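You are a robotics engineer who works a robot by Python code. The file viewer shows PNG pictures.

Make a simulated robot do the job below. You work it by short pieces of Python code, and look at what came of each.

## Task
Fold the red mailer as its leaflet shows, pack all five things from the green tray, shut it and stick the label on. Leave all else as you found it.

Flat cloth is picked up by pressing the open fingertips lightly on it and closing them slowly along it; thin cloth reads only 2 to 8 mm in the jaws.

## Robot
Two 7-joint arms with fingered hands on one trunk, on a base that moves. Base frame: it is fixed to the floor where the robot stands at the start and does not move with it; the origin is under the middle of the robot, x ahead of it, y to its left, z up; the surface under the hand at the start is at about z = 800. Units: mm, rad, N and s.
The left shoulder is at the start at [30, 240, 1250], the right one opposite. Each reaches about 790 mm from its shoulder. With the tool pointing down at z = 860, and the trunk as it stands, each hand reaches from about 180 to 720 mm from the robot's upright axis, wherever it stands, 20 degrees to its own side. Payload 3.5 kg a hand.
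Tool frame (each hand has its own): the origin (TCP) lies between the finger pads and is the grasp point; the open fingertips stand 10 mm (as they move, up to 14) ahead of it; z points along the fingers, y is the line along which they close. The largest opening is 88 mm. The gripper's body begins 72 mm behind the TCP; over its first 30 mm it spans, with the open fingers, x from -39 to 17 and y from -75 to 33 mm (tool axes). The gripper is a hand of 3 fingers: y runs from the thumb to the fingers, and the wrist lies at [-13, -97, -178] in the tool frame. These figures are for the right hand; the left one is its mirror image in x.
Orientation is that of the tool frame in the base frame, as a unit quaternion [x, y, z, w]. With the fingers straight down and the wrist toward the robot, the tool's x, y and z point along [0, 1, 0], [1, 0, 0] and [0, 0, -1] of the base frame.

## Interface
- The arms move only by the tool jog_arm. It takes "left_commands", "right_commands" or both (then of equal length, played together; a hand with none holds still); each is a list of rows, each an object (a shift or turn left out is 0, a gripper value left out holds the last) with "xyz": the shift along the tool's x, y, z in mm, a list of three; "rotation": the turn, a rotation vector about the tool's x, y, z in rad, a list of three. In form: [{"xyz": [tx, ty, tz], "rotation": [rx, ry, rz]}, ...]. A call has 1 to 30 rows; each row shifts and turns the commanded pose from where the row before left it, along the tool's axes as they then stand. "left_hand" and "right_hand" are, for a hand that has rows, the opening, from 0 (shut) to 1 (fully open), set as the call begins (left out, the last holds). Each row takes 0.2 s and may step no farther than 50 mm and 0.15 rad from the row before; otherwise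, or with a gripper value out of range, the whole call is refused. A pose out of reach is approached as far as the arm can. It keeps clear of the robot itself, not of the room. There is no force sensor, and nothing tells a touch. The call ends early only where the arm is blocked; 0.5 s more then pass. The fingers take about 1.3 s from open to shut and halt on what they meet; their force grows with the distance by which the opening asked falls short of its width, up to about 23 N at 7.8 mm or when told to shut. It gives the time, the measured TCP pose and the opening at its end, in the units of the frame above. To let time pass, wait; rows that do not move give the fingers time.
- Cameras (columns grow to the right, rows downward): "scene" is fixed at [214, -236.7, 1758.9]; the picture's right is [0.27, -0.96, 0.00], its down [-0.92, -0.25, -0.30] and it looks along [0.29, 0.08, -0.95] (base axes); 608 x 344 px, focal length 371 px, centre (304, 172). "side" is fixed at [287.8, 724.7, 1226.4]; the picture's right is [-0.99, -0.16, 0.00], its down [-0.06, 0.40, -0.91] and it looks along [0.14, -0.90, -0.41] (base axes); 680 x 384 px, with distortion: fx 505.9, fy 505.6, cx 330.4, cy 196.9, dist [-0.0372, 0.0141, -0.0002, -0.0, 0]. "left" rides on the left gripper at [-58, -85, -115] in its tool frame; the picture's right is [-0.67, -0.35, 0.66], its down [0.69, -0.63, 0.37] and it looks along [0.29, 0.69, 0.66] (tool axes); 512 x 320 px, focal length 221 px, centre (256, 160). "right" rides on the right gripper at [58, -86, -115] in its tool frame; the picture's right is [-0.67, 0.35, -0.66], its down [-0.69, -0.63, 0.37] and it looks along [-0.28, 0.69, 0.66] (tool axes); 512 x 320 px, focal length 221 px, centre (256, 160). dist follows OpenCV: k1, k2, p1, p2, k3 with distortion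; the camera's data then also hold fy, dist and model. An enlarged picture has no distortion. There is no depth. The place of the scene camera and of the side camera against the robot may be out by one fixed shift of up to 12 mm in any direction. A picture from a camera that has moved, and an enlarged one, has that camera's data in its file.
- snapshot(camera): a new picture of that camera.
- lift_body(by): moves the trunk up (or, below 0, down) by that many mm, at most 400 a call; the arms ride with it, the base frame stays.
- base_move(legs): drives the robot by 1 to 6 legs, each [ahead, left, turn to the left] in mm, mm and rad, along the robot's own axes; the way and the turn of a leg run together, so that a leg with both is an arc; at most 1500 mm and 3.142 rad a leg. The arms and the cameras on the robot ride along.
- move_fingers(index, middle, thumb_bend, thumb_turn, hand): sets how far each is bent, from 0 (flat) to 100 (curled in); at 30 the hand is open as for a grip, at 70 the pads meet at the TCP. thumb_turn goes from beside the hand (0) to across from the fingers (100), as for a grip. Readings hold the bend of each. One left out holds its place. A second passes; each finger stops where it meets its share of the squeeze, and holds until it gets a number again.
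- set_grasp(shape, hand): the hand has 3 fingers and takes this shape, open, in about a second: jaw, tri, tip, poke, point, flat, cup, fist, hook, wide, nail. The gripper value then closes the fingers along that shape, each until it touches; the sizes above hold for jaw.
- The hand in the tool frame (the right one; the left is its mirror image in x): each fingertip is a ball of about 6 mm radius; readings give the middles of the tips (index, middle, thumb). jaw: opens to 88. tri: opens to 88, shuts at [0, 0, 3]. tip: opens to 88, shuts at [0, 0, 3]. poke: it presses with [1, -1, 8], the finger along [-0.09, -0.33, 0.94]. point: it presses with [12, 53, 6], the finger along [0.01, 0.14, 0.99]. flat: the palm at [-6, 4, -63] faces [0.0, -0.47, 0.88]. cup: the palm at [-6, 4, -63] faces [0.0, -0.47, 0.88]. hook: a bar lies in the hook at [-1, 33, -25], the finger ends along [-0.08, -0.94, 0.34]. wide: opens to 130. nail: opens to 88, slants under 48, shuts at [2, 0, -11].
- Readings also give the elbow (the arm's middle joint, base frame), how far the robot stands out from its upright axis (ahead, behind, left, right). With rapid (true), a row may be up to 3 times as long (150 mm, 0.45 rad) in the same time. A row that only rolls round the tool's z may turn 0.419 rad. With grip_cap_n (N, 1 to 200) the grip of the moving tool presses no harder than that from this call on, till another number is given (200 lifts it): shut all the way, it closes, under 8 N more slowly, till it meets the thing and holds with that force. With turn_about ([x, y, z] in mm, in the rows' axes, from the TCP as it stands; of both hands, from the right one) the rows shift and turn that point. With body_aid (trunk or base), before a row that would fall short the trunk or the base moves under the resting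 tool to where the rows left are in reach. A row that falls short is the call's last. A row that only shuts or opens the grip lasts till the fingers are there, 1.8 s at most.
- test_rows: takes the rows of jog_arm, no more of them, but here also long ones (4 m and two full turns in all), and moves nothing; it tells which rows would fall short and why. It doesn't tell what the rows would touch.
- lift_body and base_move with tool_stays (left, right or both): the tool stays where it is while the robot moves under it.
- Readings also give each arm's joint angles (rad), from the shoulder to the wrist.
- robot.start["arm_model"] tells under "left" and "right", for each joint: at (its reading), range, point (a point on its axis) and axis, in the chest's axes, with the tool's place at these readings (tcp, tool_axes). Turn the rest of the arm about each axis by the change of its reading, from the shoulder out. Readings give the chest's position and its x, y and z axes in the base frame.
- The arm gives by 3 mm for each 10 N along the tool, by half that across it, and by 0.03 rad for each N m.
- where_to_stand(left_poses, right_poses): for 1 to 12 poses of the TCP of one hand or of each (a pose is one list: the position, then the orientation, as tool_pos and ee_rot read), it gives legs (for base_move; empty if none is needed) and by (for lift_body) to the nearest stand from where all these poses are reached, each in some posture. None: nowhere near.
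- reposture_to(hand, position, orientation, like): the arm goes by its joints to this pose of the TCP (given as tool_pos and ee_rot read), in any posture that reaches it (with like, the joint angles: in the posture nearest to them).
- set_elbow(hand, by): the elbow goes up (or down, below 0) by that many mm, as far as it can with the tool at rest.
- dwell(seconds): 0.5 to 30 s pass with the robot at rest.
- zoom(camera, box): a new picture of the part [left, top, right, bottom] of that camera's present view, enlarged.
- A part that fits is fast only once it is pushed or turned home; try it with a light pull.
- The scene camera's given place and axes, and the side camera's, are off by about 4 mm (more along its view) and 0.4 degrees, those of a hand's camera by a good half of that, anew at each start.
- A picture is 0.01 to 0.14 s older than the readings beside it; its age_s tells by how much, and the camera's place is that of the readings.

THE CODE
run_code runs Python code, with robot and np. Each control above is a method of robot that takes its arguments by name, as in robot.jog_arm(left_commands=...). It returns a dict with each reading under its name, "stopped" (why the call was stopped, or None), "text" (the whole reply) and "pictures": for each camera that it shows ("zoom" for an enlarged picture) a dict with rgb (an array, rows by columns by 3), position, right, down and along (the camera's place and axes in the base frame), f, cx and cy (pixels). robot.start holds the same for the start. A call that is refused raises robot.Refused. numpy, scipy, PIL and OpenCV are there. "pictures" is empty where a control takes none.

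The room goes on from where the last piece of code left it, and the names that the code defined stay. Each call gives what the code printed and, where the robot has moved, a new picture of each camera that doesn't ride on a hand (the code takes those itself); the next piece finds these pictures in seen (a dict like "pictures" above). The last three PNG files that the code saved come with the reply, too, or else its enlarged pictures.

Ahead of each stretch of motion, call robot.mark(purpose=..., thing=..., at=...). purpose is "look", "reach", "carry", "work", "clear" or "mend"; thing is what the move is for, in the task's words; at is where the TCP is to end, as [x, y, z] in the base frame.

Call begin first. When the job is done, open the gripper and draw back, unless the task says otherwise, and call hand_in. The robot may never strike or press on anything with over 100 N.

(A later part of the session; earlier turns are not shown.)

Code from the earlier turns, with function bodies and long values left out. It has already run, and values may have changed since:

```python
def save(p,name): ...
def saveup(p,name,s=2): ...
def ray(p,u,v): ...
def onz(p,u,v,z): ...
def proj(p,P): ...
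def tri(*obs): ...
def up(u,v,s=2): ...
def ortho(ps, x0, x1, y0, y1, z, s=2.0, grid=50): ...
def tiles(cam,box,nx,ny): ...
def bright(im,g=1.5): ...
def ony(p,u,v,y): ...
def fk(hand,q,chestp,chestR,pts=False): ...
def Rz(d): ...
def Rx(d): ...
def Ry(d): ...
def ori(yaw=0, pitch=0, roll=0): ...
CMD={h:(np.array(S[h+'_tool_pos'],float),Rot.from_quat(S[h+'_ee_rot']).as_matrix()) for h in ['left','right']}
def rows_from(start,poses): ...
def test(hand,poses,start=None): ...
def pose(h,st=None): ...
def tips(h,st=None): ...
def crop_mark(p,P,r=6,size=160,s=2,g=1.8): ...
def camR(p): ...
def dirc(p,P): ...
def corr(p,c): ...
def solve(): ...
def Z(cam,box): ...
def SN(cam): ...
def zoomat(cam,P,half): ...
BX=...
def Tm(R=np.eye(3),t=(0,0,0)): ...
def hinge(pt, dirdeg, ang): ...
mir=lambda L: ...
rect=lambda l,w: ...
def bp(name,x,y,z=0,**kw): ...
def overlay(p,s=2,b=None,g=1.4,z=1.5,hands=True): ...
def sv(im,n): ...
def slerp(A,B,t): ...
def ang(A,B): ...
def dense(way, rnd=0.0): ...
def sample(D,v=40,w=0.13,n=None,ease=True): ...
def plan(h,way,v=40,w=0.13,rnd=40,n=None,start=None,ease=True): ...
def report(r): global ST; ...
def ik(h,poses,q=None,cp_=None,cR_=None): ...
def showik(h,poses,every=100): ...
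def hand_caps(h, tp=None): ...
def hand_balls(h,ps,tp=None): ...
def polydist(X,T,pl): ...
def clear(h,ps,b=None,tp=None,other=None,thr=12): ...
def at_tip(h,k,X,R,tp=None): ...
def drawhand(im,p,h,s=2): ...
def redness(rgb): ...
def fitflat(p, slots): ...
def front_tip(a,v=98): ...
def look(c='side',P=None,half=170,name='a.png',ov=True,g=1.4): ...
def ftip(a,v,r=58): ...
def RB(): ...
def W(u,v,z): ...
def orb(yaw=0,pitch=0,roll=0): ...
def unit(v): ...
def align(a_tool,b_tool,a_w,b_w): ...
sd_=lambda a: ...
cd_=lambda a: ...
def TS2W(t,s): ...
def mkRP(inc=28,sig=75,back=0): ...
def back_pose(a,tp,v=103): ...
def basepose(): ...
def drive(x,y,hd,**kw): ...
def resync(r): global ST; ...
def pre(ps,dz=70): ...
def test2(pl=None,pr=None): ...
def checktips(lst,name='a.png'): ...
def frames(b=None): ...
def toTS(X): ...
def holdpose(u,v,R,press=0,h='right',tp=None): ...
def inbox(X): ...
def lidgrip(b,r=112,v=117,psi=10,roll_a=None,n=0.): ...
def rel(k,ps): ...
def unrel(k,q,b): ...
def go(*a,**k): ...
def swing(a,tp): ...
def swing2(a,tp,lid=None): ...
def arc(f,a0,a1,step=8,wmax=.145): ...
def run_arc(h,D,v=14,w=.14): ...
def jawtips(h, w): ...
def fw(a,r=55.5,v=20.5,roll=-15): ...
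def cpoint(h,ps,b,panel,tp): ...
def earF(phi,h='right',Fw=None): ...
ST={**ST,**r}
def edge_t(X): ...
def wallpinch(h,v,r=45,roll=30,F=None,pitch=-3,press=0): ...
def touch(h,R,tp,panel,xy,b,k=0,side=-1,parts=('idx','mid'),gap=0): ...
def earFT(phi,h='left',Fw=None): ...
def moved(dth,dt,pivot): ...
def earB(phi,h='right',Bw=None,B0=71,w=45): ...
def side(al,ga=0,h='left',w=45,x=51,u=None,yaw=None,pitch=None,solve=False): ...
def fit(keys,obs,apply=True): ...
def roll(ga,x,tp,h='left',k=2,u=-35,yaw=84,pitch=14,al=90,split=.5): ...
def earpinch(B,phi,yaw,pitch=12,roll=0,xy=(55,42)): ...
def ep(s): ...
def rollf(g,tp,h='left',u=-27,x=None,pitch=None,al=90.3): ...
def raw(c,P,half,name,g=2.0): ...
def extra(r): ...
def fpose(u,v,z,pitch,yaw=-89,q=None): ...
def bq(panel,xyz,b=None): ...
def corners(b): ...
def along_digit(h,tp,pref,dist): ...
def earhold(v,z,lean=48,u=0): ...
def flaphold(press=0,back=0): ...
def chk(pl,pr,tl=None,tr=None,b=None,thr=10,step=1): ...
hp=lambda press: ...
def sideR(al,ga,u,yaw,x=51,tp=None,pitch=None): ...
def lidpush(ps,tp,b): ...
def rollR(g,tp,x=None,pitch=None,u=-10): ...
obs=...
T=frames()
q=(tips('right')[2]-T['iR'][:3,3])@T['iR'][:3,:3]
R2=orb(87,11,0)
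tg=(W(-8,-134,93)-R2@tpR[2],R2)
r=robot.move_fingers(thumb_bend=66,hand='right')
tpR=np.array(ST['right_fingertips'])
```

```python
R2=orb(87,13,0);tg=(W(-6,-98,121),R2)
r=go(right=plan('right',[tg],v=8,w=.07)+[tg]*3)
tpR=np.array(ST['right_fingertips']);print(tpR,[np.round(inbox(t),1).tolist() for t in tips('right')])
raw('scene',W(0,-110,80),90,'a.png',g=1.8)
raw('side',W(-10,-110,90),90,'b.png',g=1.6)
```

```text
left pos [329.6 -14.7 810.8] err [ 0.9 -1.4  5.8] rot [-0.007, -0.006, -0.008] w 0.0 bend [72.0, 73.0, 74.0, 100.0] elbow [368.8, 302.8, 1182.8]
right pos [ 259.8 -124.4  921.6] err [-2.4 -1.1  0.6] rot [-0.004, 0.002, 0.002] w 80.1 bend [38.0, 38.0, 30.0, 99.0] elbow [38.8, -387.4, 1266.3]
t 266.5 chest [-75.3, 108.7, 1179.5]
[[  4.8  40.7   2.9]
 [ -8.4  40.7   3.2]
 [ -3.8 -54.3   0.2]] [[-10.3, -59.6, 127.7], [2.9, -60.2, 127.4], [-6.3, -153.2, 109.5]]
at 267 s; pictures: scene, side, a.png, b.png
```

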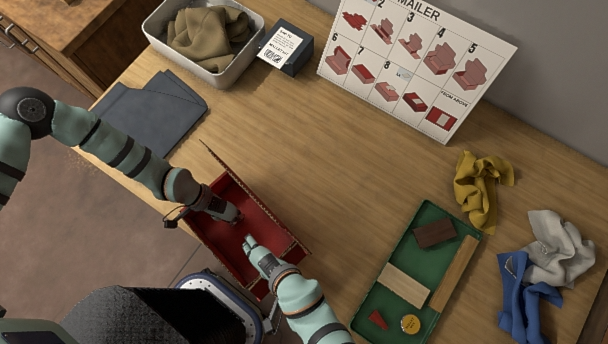

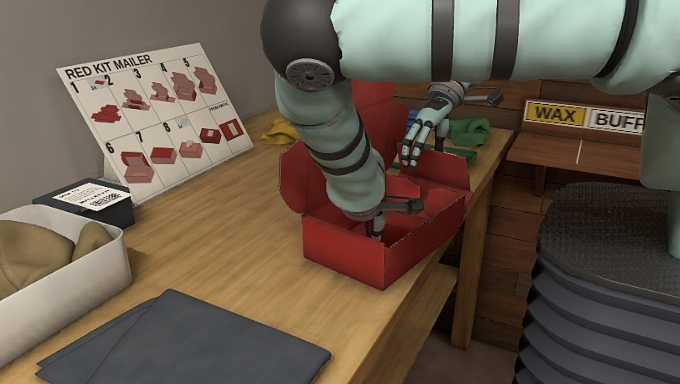

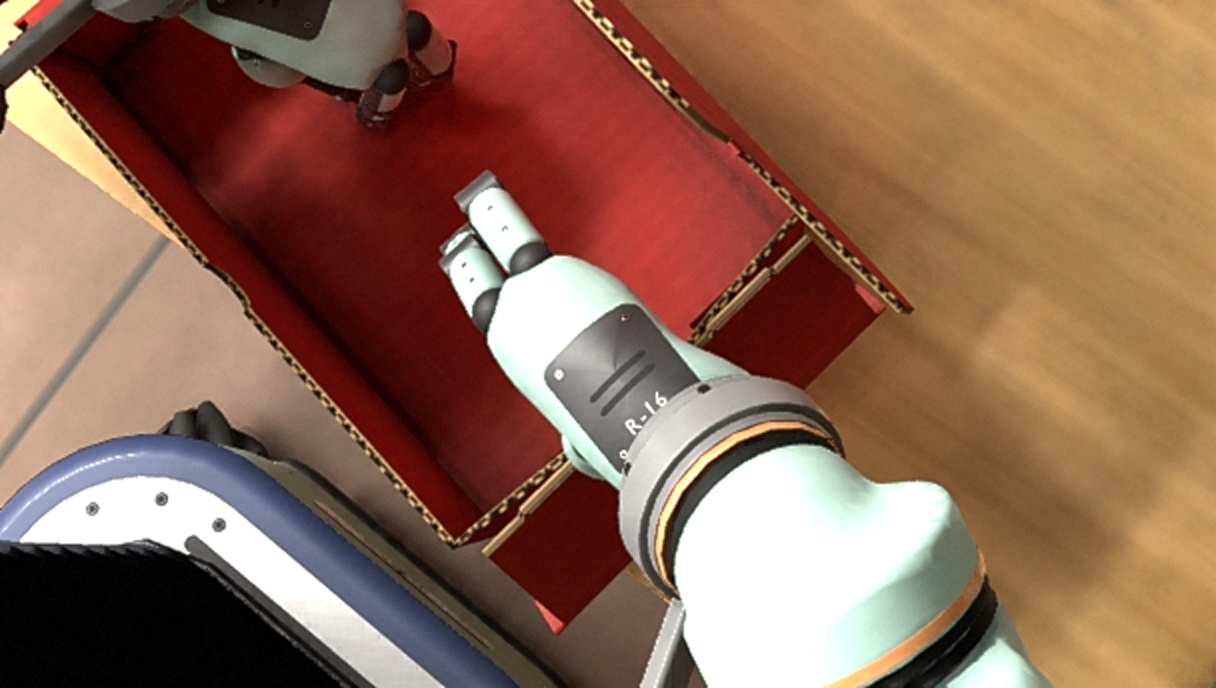

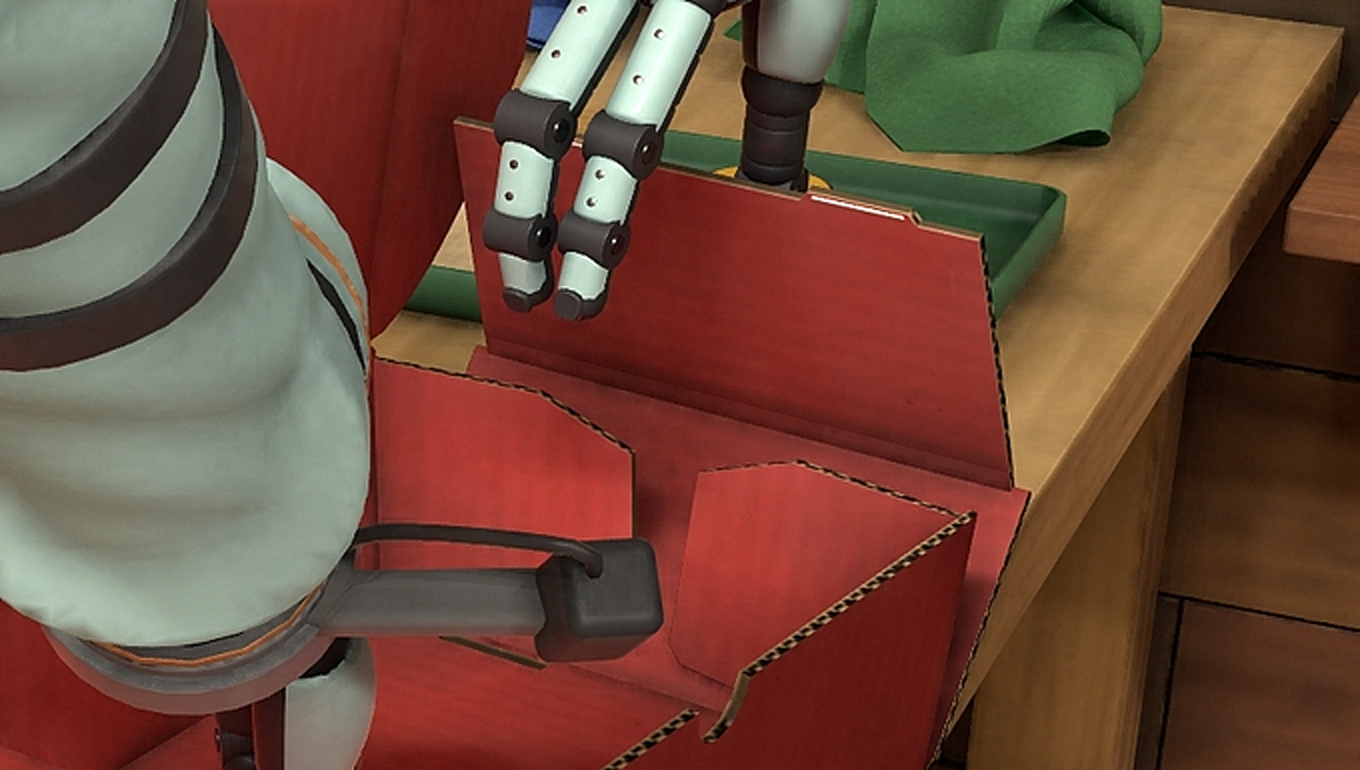

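```python
r=robot.move_fingers(thumb_bend=70,hand='right');report(r);extra(r)
tpR=np.array(ST['right_fingertips']);print(tpR,[np.round(inbox(t),1).tolist() for t in tips('right')])
raw('scene',W(0,-110,80),90,'a.png',g=1.8)
```

```text
left pos [329.6 -14.7 810.8] err [ 0.9 -1.4  5.8] rot [-0.007, -0.006, -0.008] w 0.0 bend [72.0, 73.0, 74.0, 100.0] elbow [368.8, 302.8, 1182.8]
right pos [ 259.8 -124.4  921.7] err [-2.4 -1.1  0.7] rot [-0.004, 0.002, 0.002] w 17.7 bend [38.0, 38.0, 83.0, 100.0] elbow [38.8, -387.4, 1266.3]
t 267.8 chest [-75.3, 108.7, 1179.5]
[]
[[ 4.8 40.7  2.9]
 [-8.4 40.7  3.2]
 [ 3.9  8.6 -3.7]] [[-10.3, -59.6, 127.8], [2.9, -60.2, 127.5], [-11.0, -92.4, 127.2]]
at 268 s; pictures: scene, side, a.png
```

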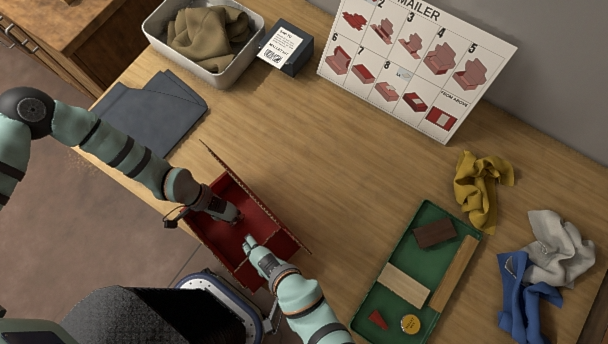

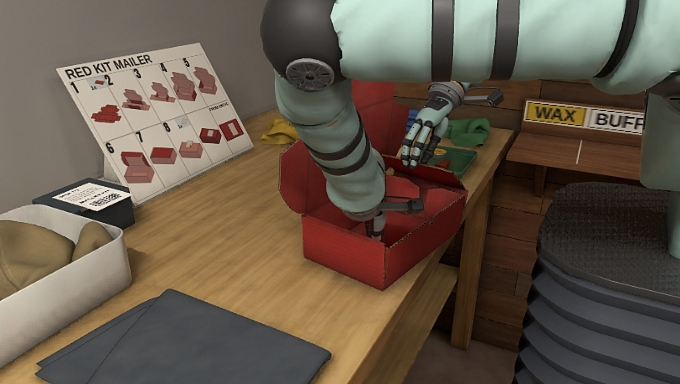

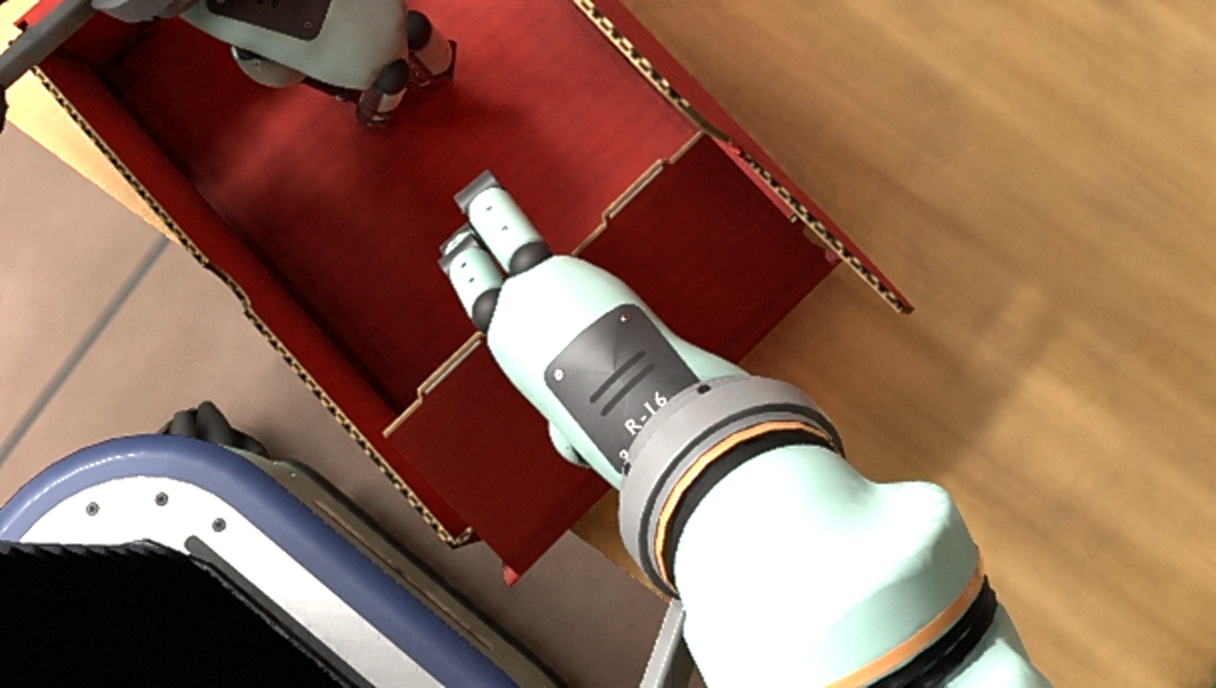

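```python
tpS=jawtips('right',53);qF=tpS[:2].mean(0)
def fp(v,z,pitch,u=-10,yaw=88):
    R=orb(yaw,pitch,0);return (W(u,v,z)-R@qF,R)
way=[fp(-100,138,22),fp(-135,160,38),fp(-180,158,48)]
pr=plan('right',way,v=20,w=.1,rnd=25)
br={'oR':50,'sR':30,'iR':15}
for p_ in pr: print(np.round(inbox(p_[0]+p_[1]@qF)),np.round(inbox(p_[0]+p_[1]@tpS[2])),clear('right',p_,br,tpS,thr=10))
print(test2(None,pr))
robot.mark(purpose='mend',thing='right inner wall of the mailer (roll it over again)',at=np.round(pr[-1][0],0).tolist())
r=go(right=pr,rh=53/88)
print(ST['right_fingertips'])
raw('scene',W(0,-140,80),90,'a.png',g=1.8)
raw('side',W(-10,-140,90),90,'b.png',g=1.6)
look('right',None,None,name='c.png',g=1.6,ov=False)
```

```text
[ -5. -76. 128.] [ -10. -139.  111.] iR:th2 5.8
[ -8. -94. 136.] [ -13. -155.  113.] iR:th2 -9.3
[ -10. -108.  144.] [ -14. -167.  116.] iR:th3 -7.8
[ -10. -120.  151.] [ -14. -176.  118.] iR:th3 1.6
[ -10. -134.  157.] [ -14. -187.  118.] 
[ -10. -152.  159.] [ -14. -201.  116.] 
[ -10. -172.  158.] [ -14. -218.  112.] 
[ -10. -180.  158.] [ -14. -224.  110.] 
every row is in reach
left pos [329.6 -14.7 810.8] err [ 0.9 -1.4  5.8] rot [-0.007, -0.006, -0.008] w 0.0 bend [72.0, 73.0, 74.0, 100.0] elbow [368.8, 302.8, 1182.8]
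right pos [ 199.2 -211.4  939.3] err [-2.8  0.6  2.2] rot [0.004, -0.001, 0.004] w 52.5 bend [46.0, 46.0, 46.0, 99.0] elbow [-118.2, -433.9, 1161.7]
t 270.4 chest [-75.9, 107.4, 1181.9]
[[4.8, 31.7, 2.6], [-9.0, 32.0, 3.2], [-0.1, -33.7, 2.1]]
at 270 s; pictures: scene, side, a.png, b.png, c.png
```

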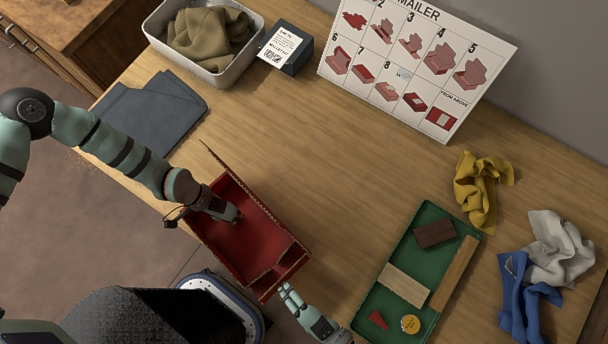

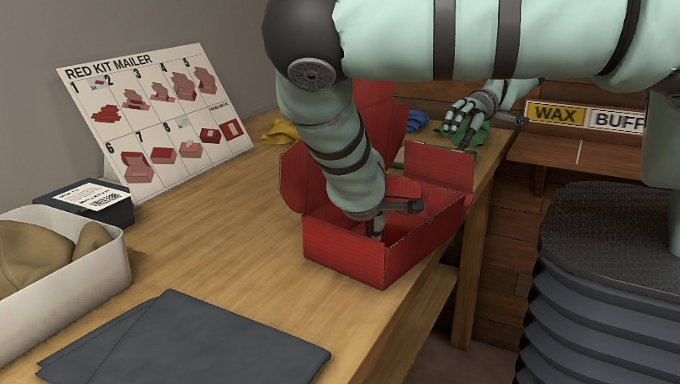

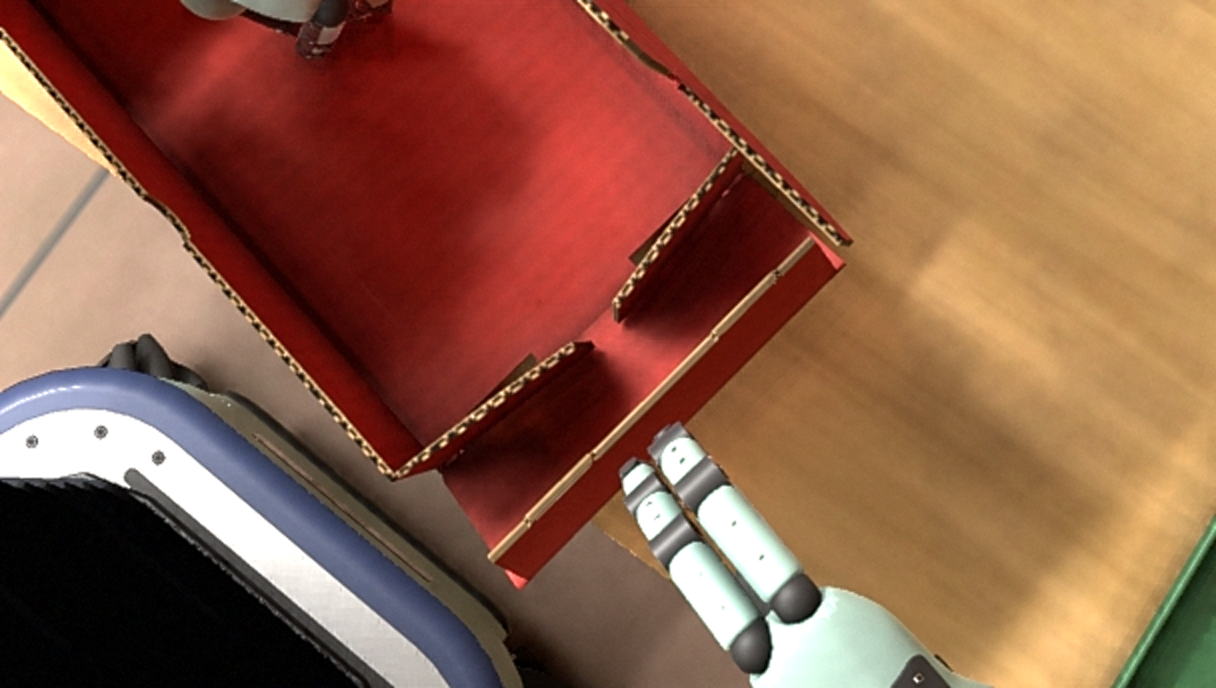

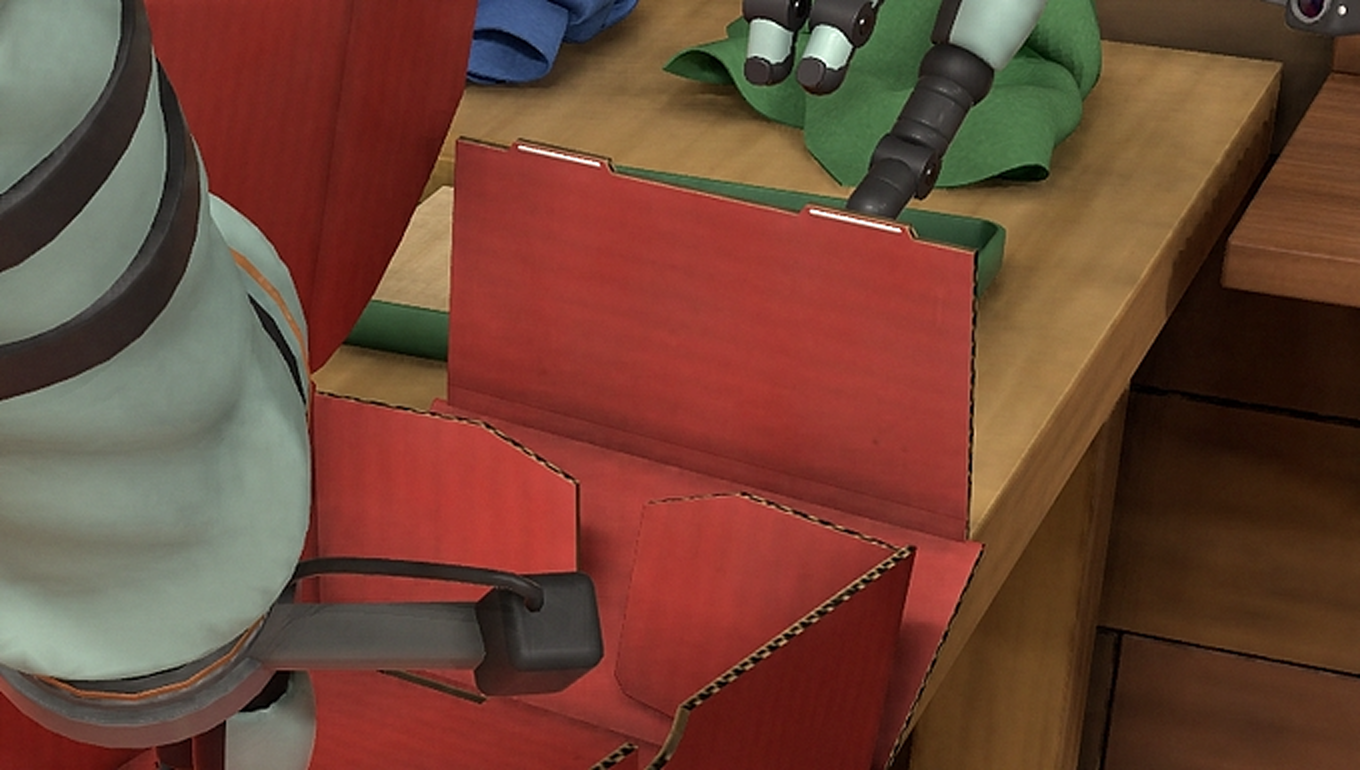

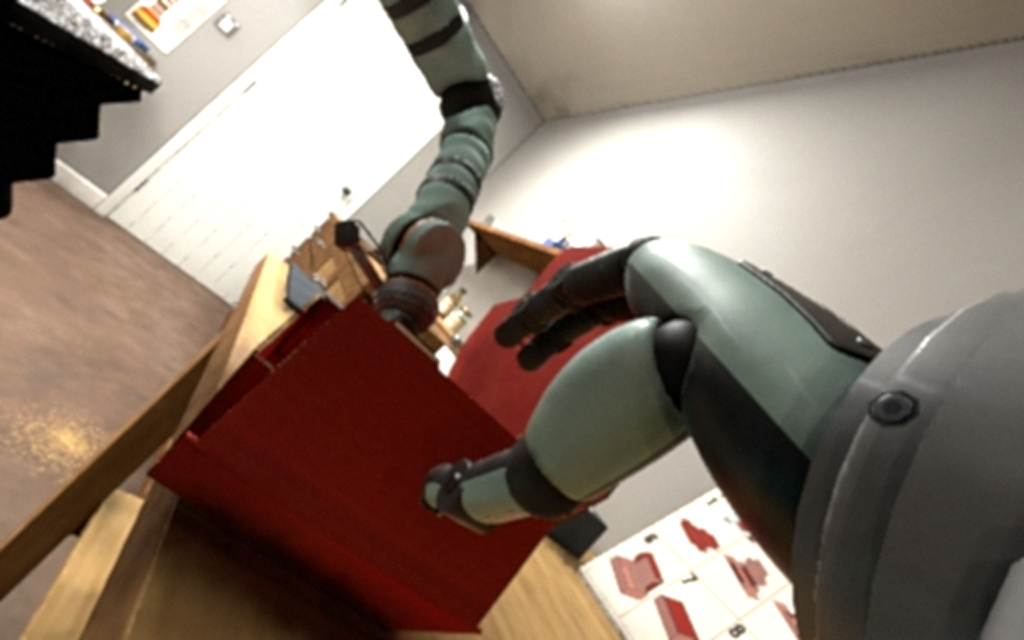

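```python
obs=[('a','iR',(71,-70.5,0),(490,561)),('a','iR',(71,70.5,0),(812,241)),('a','oR',(74,-77.5,0),(521,587)),('a','oR',(74,77.5,0),(845,264)),('a','F',(73,120.3,0),(394,477)),('a','flR',(63,120,0),(848,244)),('a','eBR',(72,54,0),(617,305)),('a','eFR',(72,-54,0),(574,345)),
('b','iR',(71,-70.5,0),(975,251)),('b','iR',(71,70.5,0),(458,140)),('b','oR',(74,-77.5,0),(981,544)),('b','oR',(74,77.5,0),(435,400)),('b','F',(73,120.3,0),(911,549)),('b','B',(73,-120.3,0),(315,391)),('b','eBR',(72,54,0),(578,482)),('b','eBR',(47,67,0),(484,422))]
fit(['x','y','th','F','B','lid','oR','sR','iR','eBR','eFR'],obs)
def fr(al,ga,x,pitch,u=-10,yaw=89):
    R=orb(yaw,pitch,0);sp=np.interp(ga,[45,180],[.62,.5]);b={'oR':al,'sR':ga*sp,'iR':ga*(1-sp)}
    return (bp('iR',x,u,-8.2,**b)-R@qF,R),b
K=[(50,47,46,48),(65,50,46,49),(78,54,46,48),(87,62,47,41),(89,75,48,29),(90,90,49,18),(90,108,50,13),(90,128,51,10),(90,148,52,4),(90,164,53,-3),(90,172,53,-6)]
for k in K:
    ps,b=fr(*k);E=np.array([bq('iR',(x,73.5-3*x/71,0),b) for x in np.linspace(0,71,8)]);T=frames({**BX,**b});q=(E-T['lid'][:3,3])@T['lid'][:3,:3]
    print(k,np.round(inbox(ps[0]+ps[1]@qF)),np.round(inbox(ps[0]+ps[1]@tpS[2])),'lidgap',round(q[:,2].min()-1.5,1),clear('right',ps,{**b,'eFR':88,'eBR':88},tpS,other=('left',pose('left'),None),thr=9))
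```

```text
{'x': 317.2, 'y': -42.4, 'th': -0.5322, 'F': 85.3, 'B': 84.6, 'lid': 10.4, 'oR': 46.2, 'sR': 50.5, 'iR': -0.0, 'eBR': 82.6, 'eFR': 83.5} res mm [0.7 0.5 0.6 0.5 1.1 1.4 0.6 0.1 0.4 0.8 0.2 1.2 0.7 2.  0.9 0.8]
(50, 47, 46, 48) [ -10. -174.  111.] [ -13. -218.   63.] lidgap 6.1 iR:mid3 0.3
(65, 50, 46, 49) [ -10. -141.  120.] [ -13. -185.   71.] lidgap 5.8 iR:mid3 0.3
(78, 54, 46, 48) [ -10. -111.  119.] [ -13. -155.   71.] lidgap 6.3 iR:mid3 0.3
(87, 62, 47, 41) [-10. -87. 112.] [ -13. -137.   69.] lidgap 7.7 eFR:th3 7.7; oR:th3 2.6; sR:th3 4.9; iR:mid3 0.4
(89, 75, 48, 29) [-10. -76. 101.] [ -13. -133.   70.] lidgap 7.9 eFR:th3 5.0; oR:th3 1.5; sR:th3 4.1; iR:mid3 0.3
(90, 90, 49, 18) [-10. -69.  87.] [ -13. -131.   68.] lidgap 7.9 eFR:th3 2.1; oR:th3 0.6; sR:th3 4.4; iR:mid3 0.3
(90, 108, 50, 13) [-10. -67.  71.] [ -13. -131.   57.] lidgap 8.0 eFR:th3 0.5; oR:th3 0.4; sR:th2 7.9; iR:mid3 0.4
(90, 128, 51, 10) [-10. -72.  53.] [ -13. -136.   42.] lidgap 8.1 eFR:th3 5.6; oR:th3 5.5; iR:mid3 0.5
(90, 148, 52, 4) [-10. -82.  37.] [ -13. -147.   33.] lidgap 8.1 iR:idx3 0.5
(90, 164, 53, -3) [-10. -94.  27.] [ -13. -159.   32.] lidgap 8.2 iR:idx3 0.4
(90, 172, 53, -6) [ -10. -101.   24.] [ -13. -166.   32.] lidgap 8.2 iR:idx3 0.4
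at 270 s; pictures: none, as the robot has not moved
```

```python
tpS=jawtips('right',57);qF=tpS[:2].mean(0)
K=[(65,50,45,50),(78,54,45,50),(87,62,46,46),(89,75,47,37),(90,90,48,28),(90,106,49,23)]
for k in K:
    ps,b=fr(*k);print(k,np.round(inbox(ps[0]+ps[1]@qF)),np.round(inbox(ps[0]+ps[1]@tpS[2])),clear('right',ps,{**b,'eFR':88,'eBR':88},tpS,other=('left',pose('left'),None),thr=9))
pr=plan('right',[fp(-184,135,49),fp(-178,112,50)],v=18,rnd=10)
pr+=plan('right',[fr(*k)[0] for k in K],v=14,w=.09,rnd=10,start=pr[-1])
print(len(pr),test2(None,pr))
robot.mark(purpose='work',thing='right inner wall of the mailer (roll it over)',at=np.round(pr[-1][0],0).tolist())
r=go(right=pr,rh=57/88);extra(r)
BX.update(fr(*K[-1])[1]);BX.update(eFR=90,eBR=90)
print([np.round(inbox(t),1).tolist() for t in tips('right')])
look('scene',W(0,-100,70),90,'a.png',g=1.8)
look('left',W(0,-90,60),100,name='b.png',g=1.8)
look('right',None,None,name='c.png',g=1.6)
```

```text
(65, 50, 45, 50) [ -10. -142.  119.] [ -13. -187.   66.] iR:mid3 0.3
(78, 54, 45, 50) [ -10. -112.  118.] [ -13. -157.   66.] iR:mid3 0.4
(87, 62, 46, 46) [-10. -88. 111.] [ -13. -136.   62.] eFR:th3 5.9; oR:th3 2.7; iR:mid3 0.4
(89, 75, 47, 37) [-10. -77. 101.] [ -13. -133.   60.] eFR:th3 2.0; oR:th3 1.0; iR:mid3 0.4
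(90, 90, 48, 28) [-10. -70.  87.] [ -13. -131.   56.] eFR:th3 0.8; oR:th3 0.7; iR:mid3 0.4
(90, 106, 49, 23) [-10. -68.  73.] [ -13. -132.   47.] eFR:th3 1.5; oR:th3 1.4; iR:mid3 0.5
16 every row is in reach
left pos [329.7 -14.7 810.8] err [ 1.  -1.4  5.8] rot [-0.007, -0.008, -0.008] w 0.0 bend [72.0, 73.0, 74.0, 100.0] elbow [371.9, 301.4, 1182.7]
right pos [ 252.7 -124.5  866.6] err [-2.2 -1.2  3.1] rot [-0.001, -0.004, -0.001] w 56.9 bend [44.0, 43.0, 45.0, 99.0] elbow [2.8, -411.1, 1167.8]
t 274.1 chest [-74.8, 108.3, 1177.3]
[]
[[-18.5, -70.8, 77.0], [-4.9, -69.5, 77.0], [-14.3, -135.9, 50.7]]
at 274 s; pictures: scene, side, a.png, b.png, c.png
```

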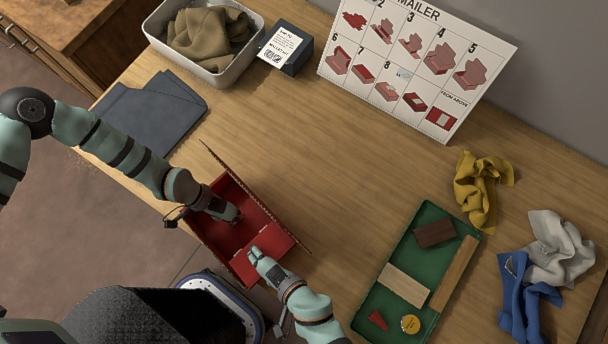

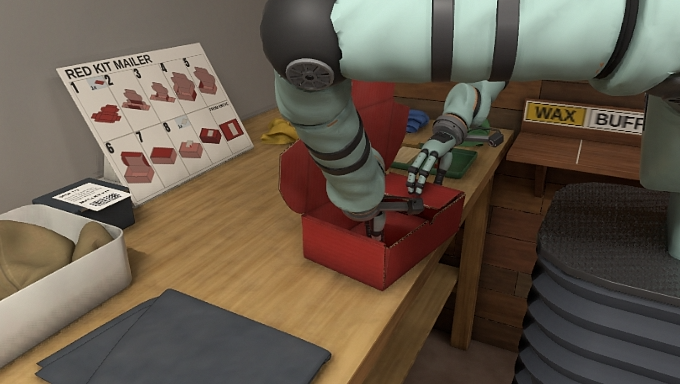

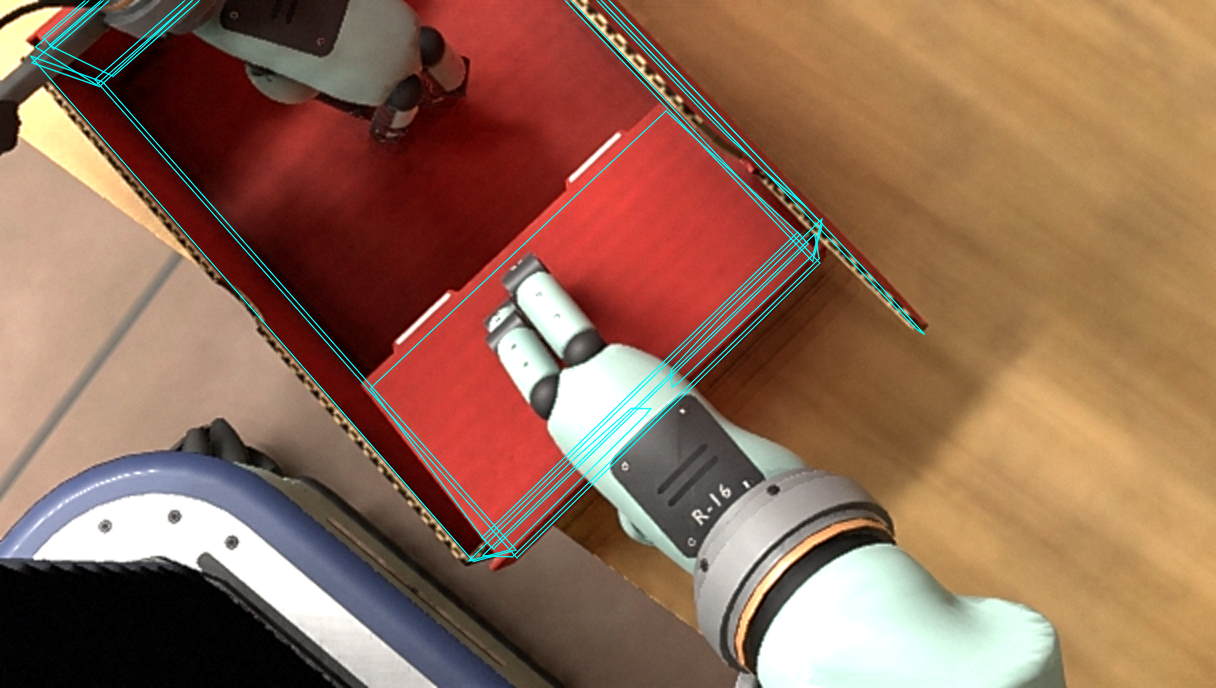

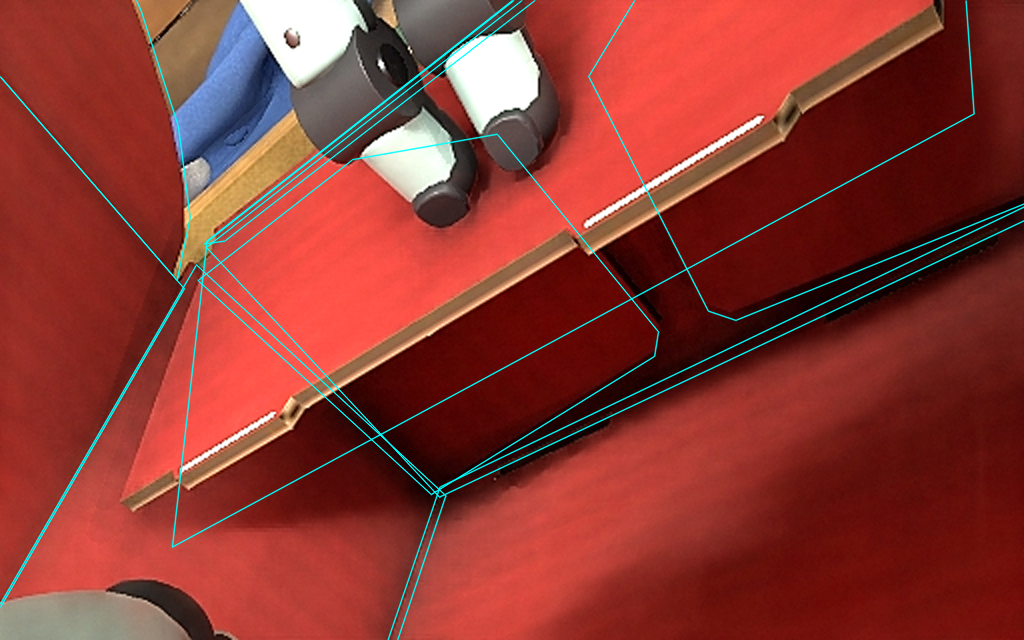

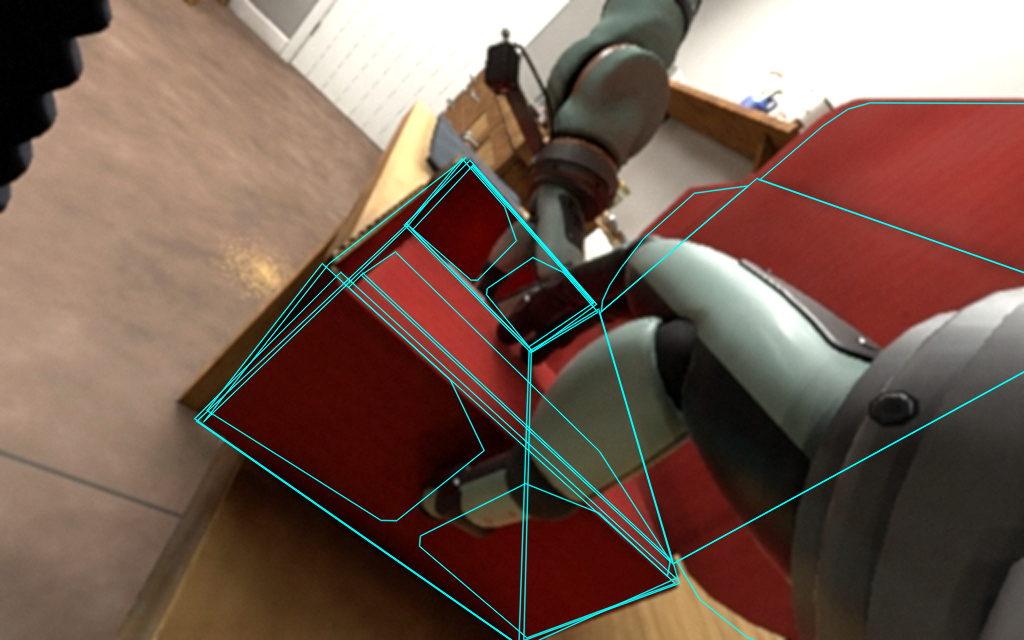

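```python
K=[(90,120,50,22),(90,135,51,17),(90,150,52,8),(90,165,53,-1)]
for k in K:
    ps,b=fr(*k);print(k,np.round(inbox(ps[0]+ps[1]@qF)),np.round(inbox(ps[0]+ps[1]@tpS[2])),clear('right',ps,{**b},tpS,other=('left',pose('left'),None),thr=9))
off=np.array([1.5,1.,-1.5])
pr=plan('right',[(fr(*k)[0][0]+off,fr(*k)[0][1]) for k in K],v=10,w=.08,rnd=10)
pl=plan('left',[(CMD['left'][0]+[0,0,-3.],CMD['left'][1])],n=4)
print(len(pr),test2(pl,pr))
robot.mark(purpose='work',thing='right inner wall of the mailer (roll it down)',at=np.round(pr[-1][0],0).tolist())
r=go(left=pl,right=pr);extra(r)
BX.update(fr(*K[-1])[1])
print([np.round(inbox(t),1).tolist() for t in tips('right')])
look('scene',W(0,-100,70),90,'a.png',g=1.8)
raw('left',W(0,-110,20),80,name='b.png',g=2.0)
```

```text
(90, 120, 50, 22) [-10. -70.  60.] [ -13. -134.   35.] eFR:th3 5.9; oR:th3 3.5; iR:idx3 0.5
(90, 135, 51, 17) [-10. -75.  47.] [ -13. -141.   28.] iR:idx3 0.5
(90, 150, 52, 8) [-10. -84.  36.] [ -13. -152.   27.] iR:idx3 0.4
(90, 165, 53, -1) [-10. -95.  27.] [ -13. -164.   29.] iR:idx3 0.4
8 every row is in reach
left pos [329.7 -14.8 810.7] err [ 1.  -1.5  8.7] rot [-0.009, -0.008, -0.009] w 0.0 bend [72.0, 73.0, 74.0, 100.0] elbow [371.9, 301.8, 1182.9]
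right pos [ 240.4 -147.4  832.8] err [-1.9 -1.   2.4] rot [0.004, -0.002, 0.001] w 56.1 bend [44.0, 44.0, 45.0, 99.0] elbow [87.1, -356.3, 1248.1]
t 276.3 chest [-74.8, 108.6, 1177.4]
[]
[[-17.1, -94.3, 29.3], [-3.6, -95.0, 28.7], [-13.3, -165.5, 31.4]]
at 276 s; pictures: scene, side, a.png, b.png
```

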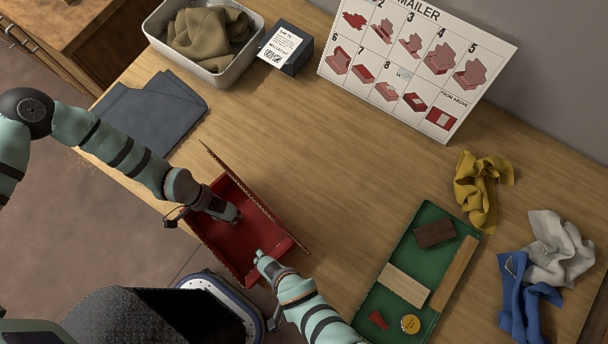

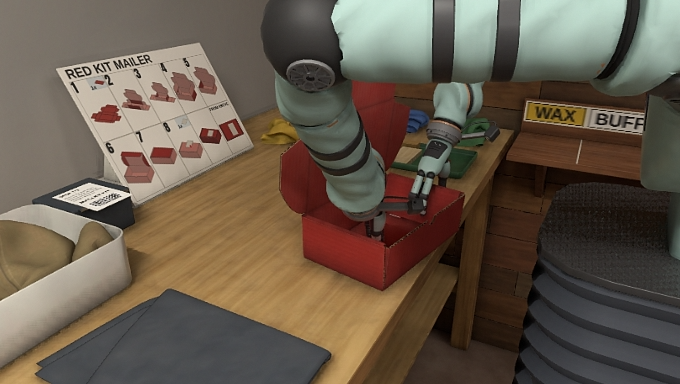

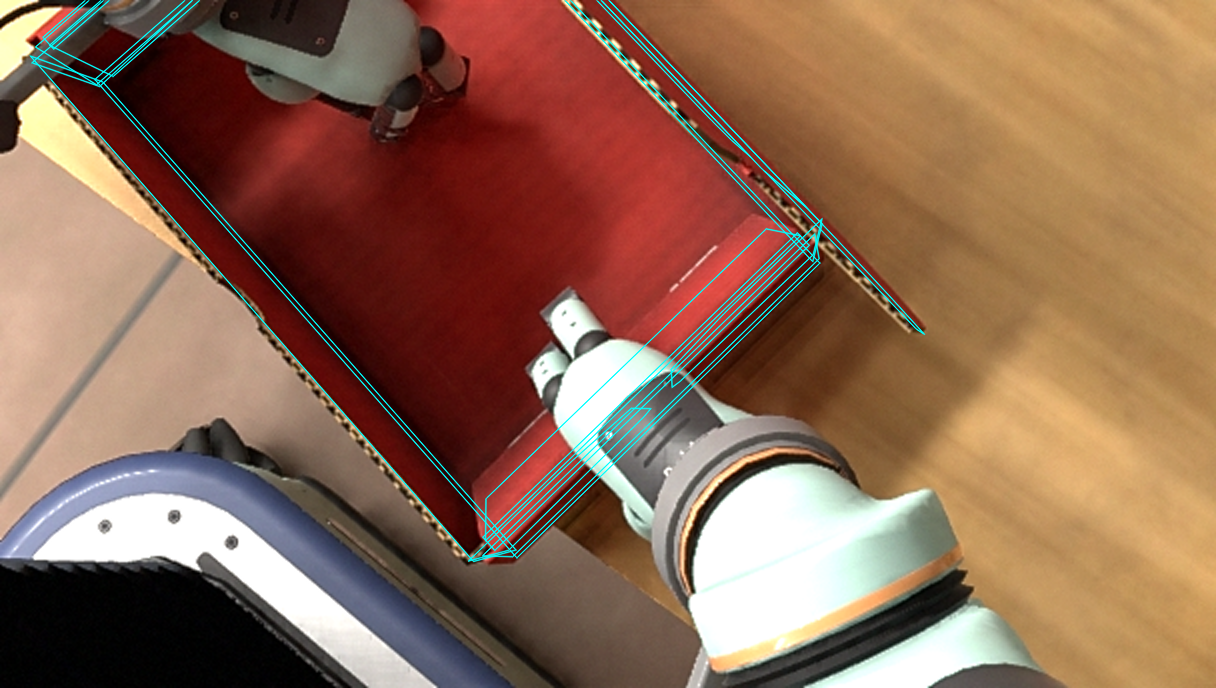

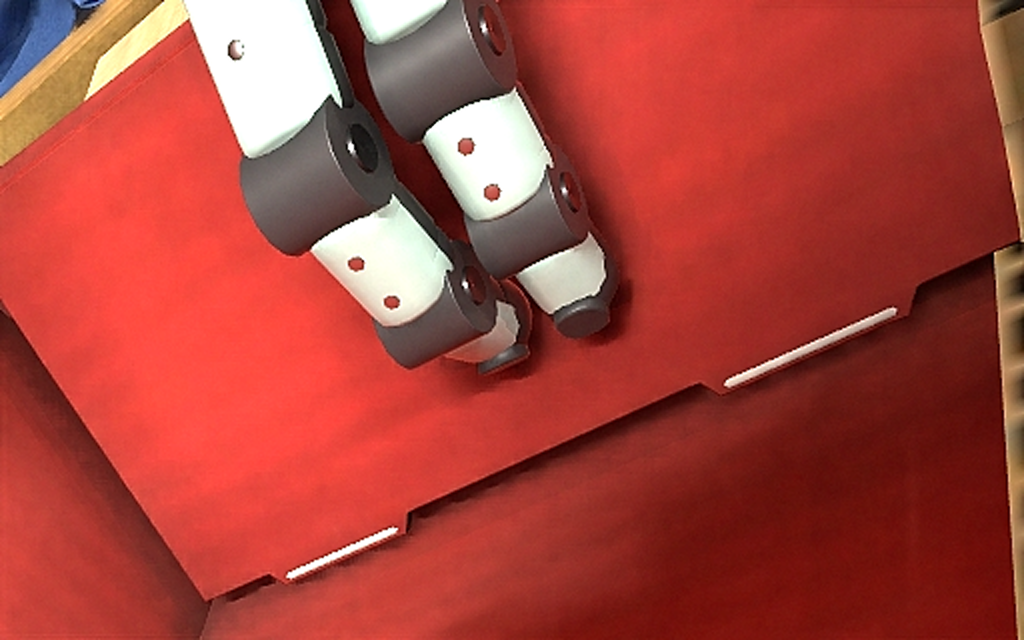

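```python
def fq(v,z,pitch): 
    P,R=fp(v,z,pitch,yaw=89);return (P+off,R)
pr=plan('right',[fq(-104,24,-5),fq(-113,22,-8)],v=4,w=.04,rnd=4)
for ps in pr[-1:]: print(clear('right',ps,dict(oR=90,sR=85,iR=95),tpS,other=('left',pose('left'),None),thr=12))
robot.mark(purpose='work',thing='right inner wall of the mailer (tabs into slots)',at=np.round(pr[-1][0],0).tolist())
r=go(right=pr+[pr[-1]]);extra(r)
BX.update(oR=90,sR=90,iR=90)
print([np.round(inbox(t),1).tolist() for t in tips('right')])
look('scene',W(0,-100,70),90,'a.png',g=1.8)
raw('left',W(0,-115,10),70,name='b.png',g=2.0)
```

```text
base:mid3 11.0; eBR:mid3 4.9; eFR:idx3 1.1; oR:idx3 3.5; sR:idx1 -0.4; iR:idx3 -2.5
left pos [329.4 -14.5 810.7] err [ 0.7 -1.2  8.7] rot [-0.011, -0.004, -0.013] w 0.0 bend [72.0, 73.0, 74.0, 100.0] elbow [371.9, 301.8, 1182.9]
right pos [ 235.9 -155.6  834.2] err [2.3 5.5 4.6] rot [0.005, -0.011, 0.006] w 58.8 bend [42.0, 41.0, 45.0, 99.0] elbow [108.4, -331.2, 1273.6]
t 278.1 chest [-73.3, 110.8, 1176.8]
[]
[[-16.7, -101.4, 26.9], [-2.1, -101.9, 26.3], [-12.8, -174.8, 37.0]]
at 279 s; pictures: scene, side, a.png, b.png
```

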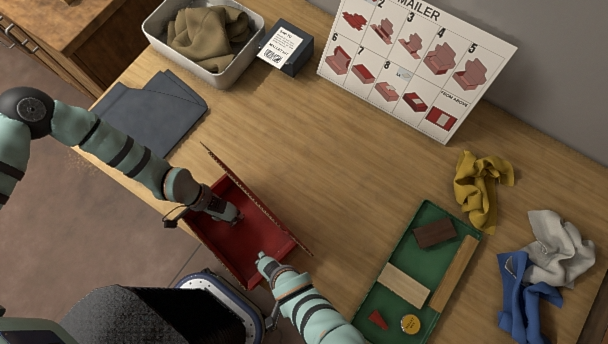

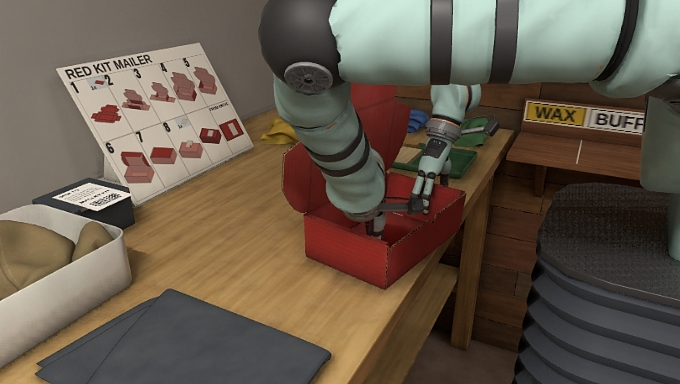

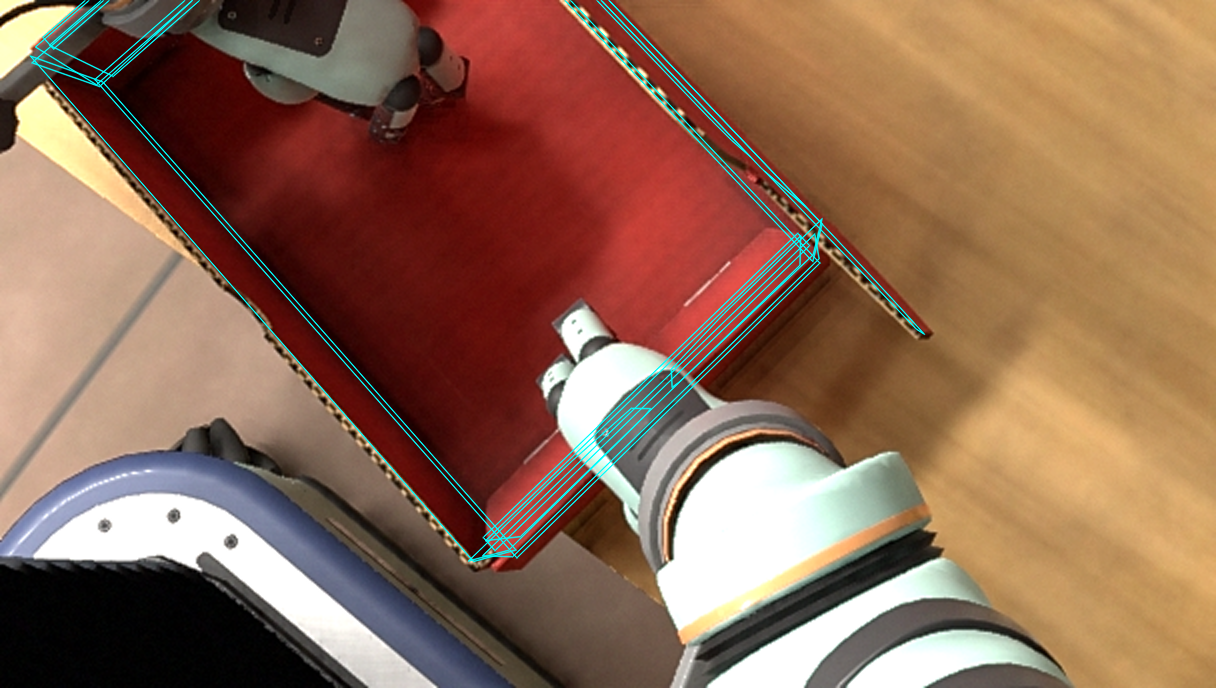

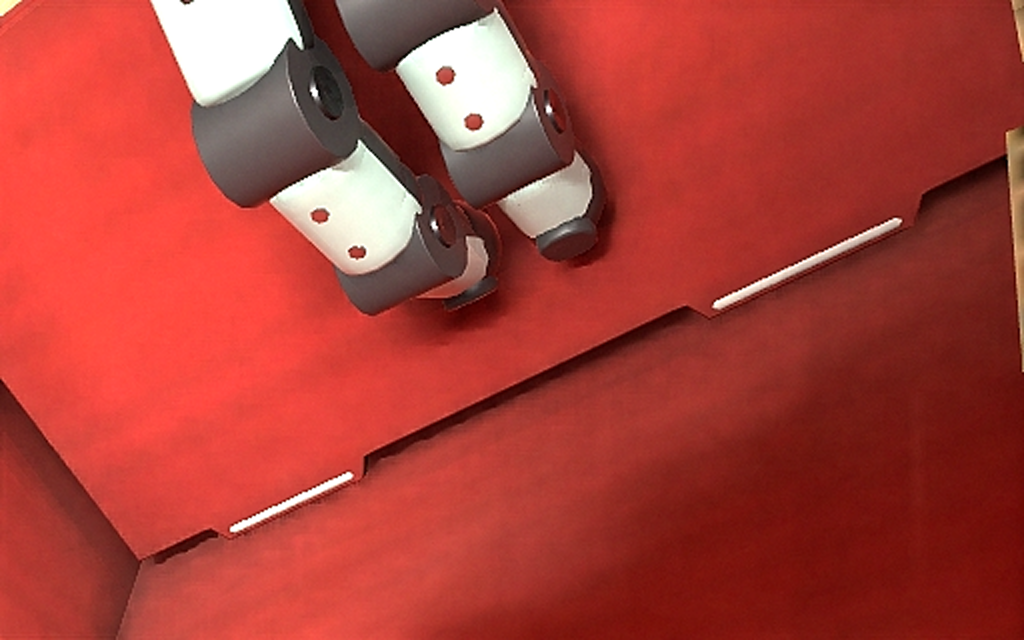

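```python
raw('side',W(-10,-115,60),55,'a.png',g=1.6)
look('right',None,None,name='c.png',g=1.6)
raw('left',W(-10,-115,70),50,name='b.png',g=2.0)
```

```text
at 279 s; pictures: a.png, c.png, b.png
```

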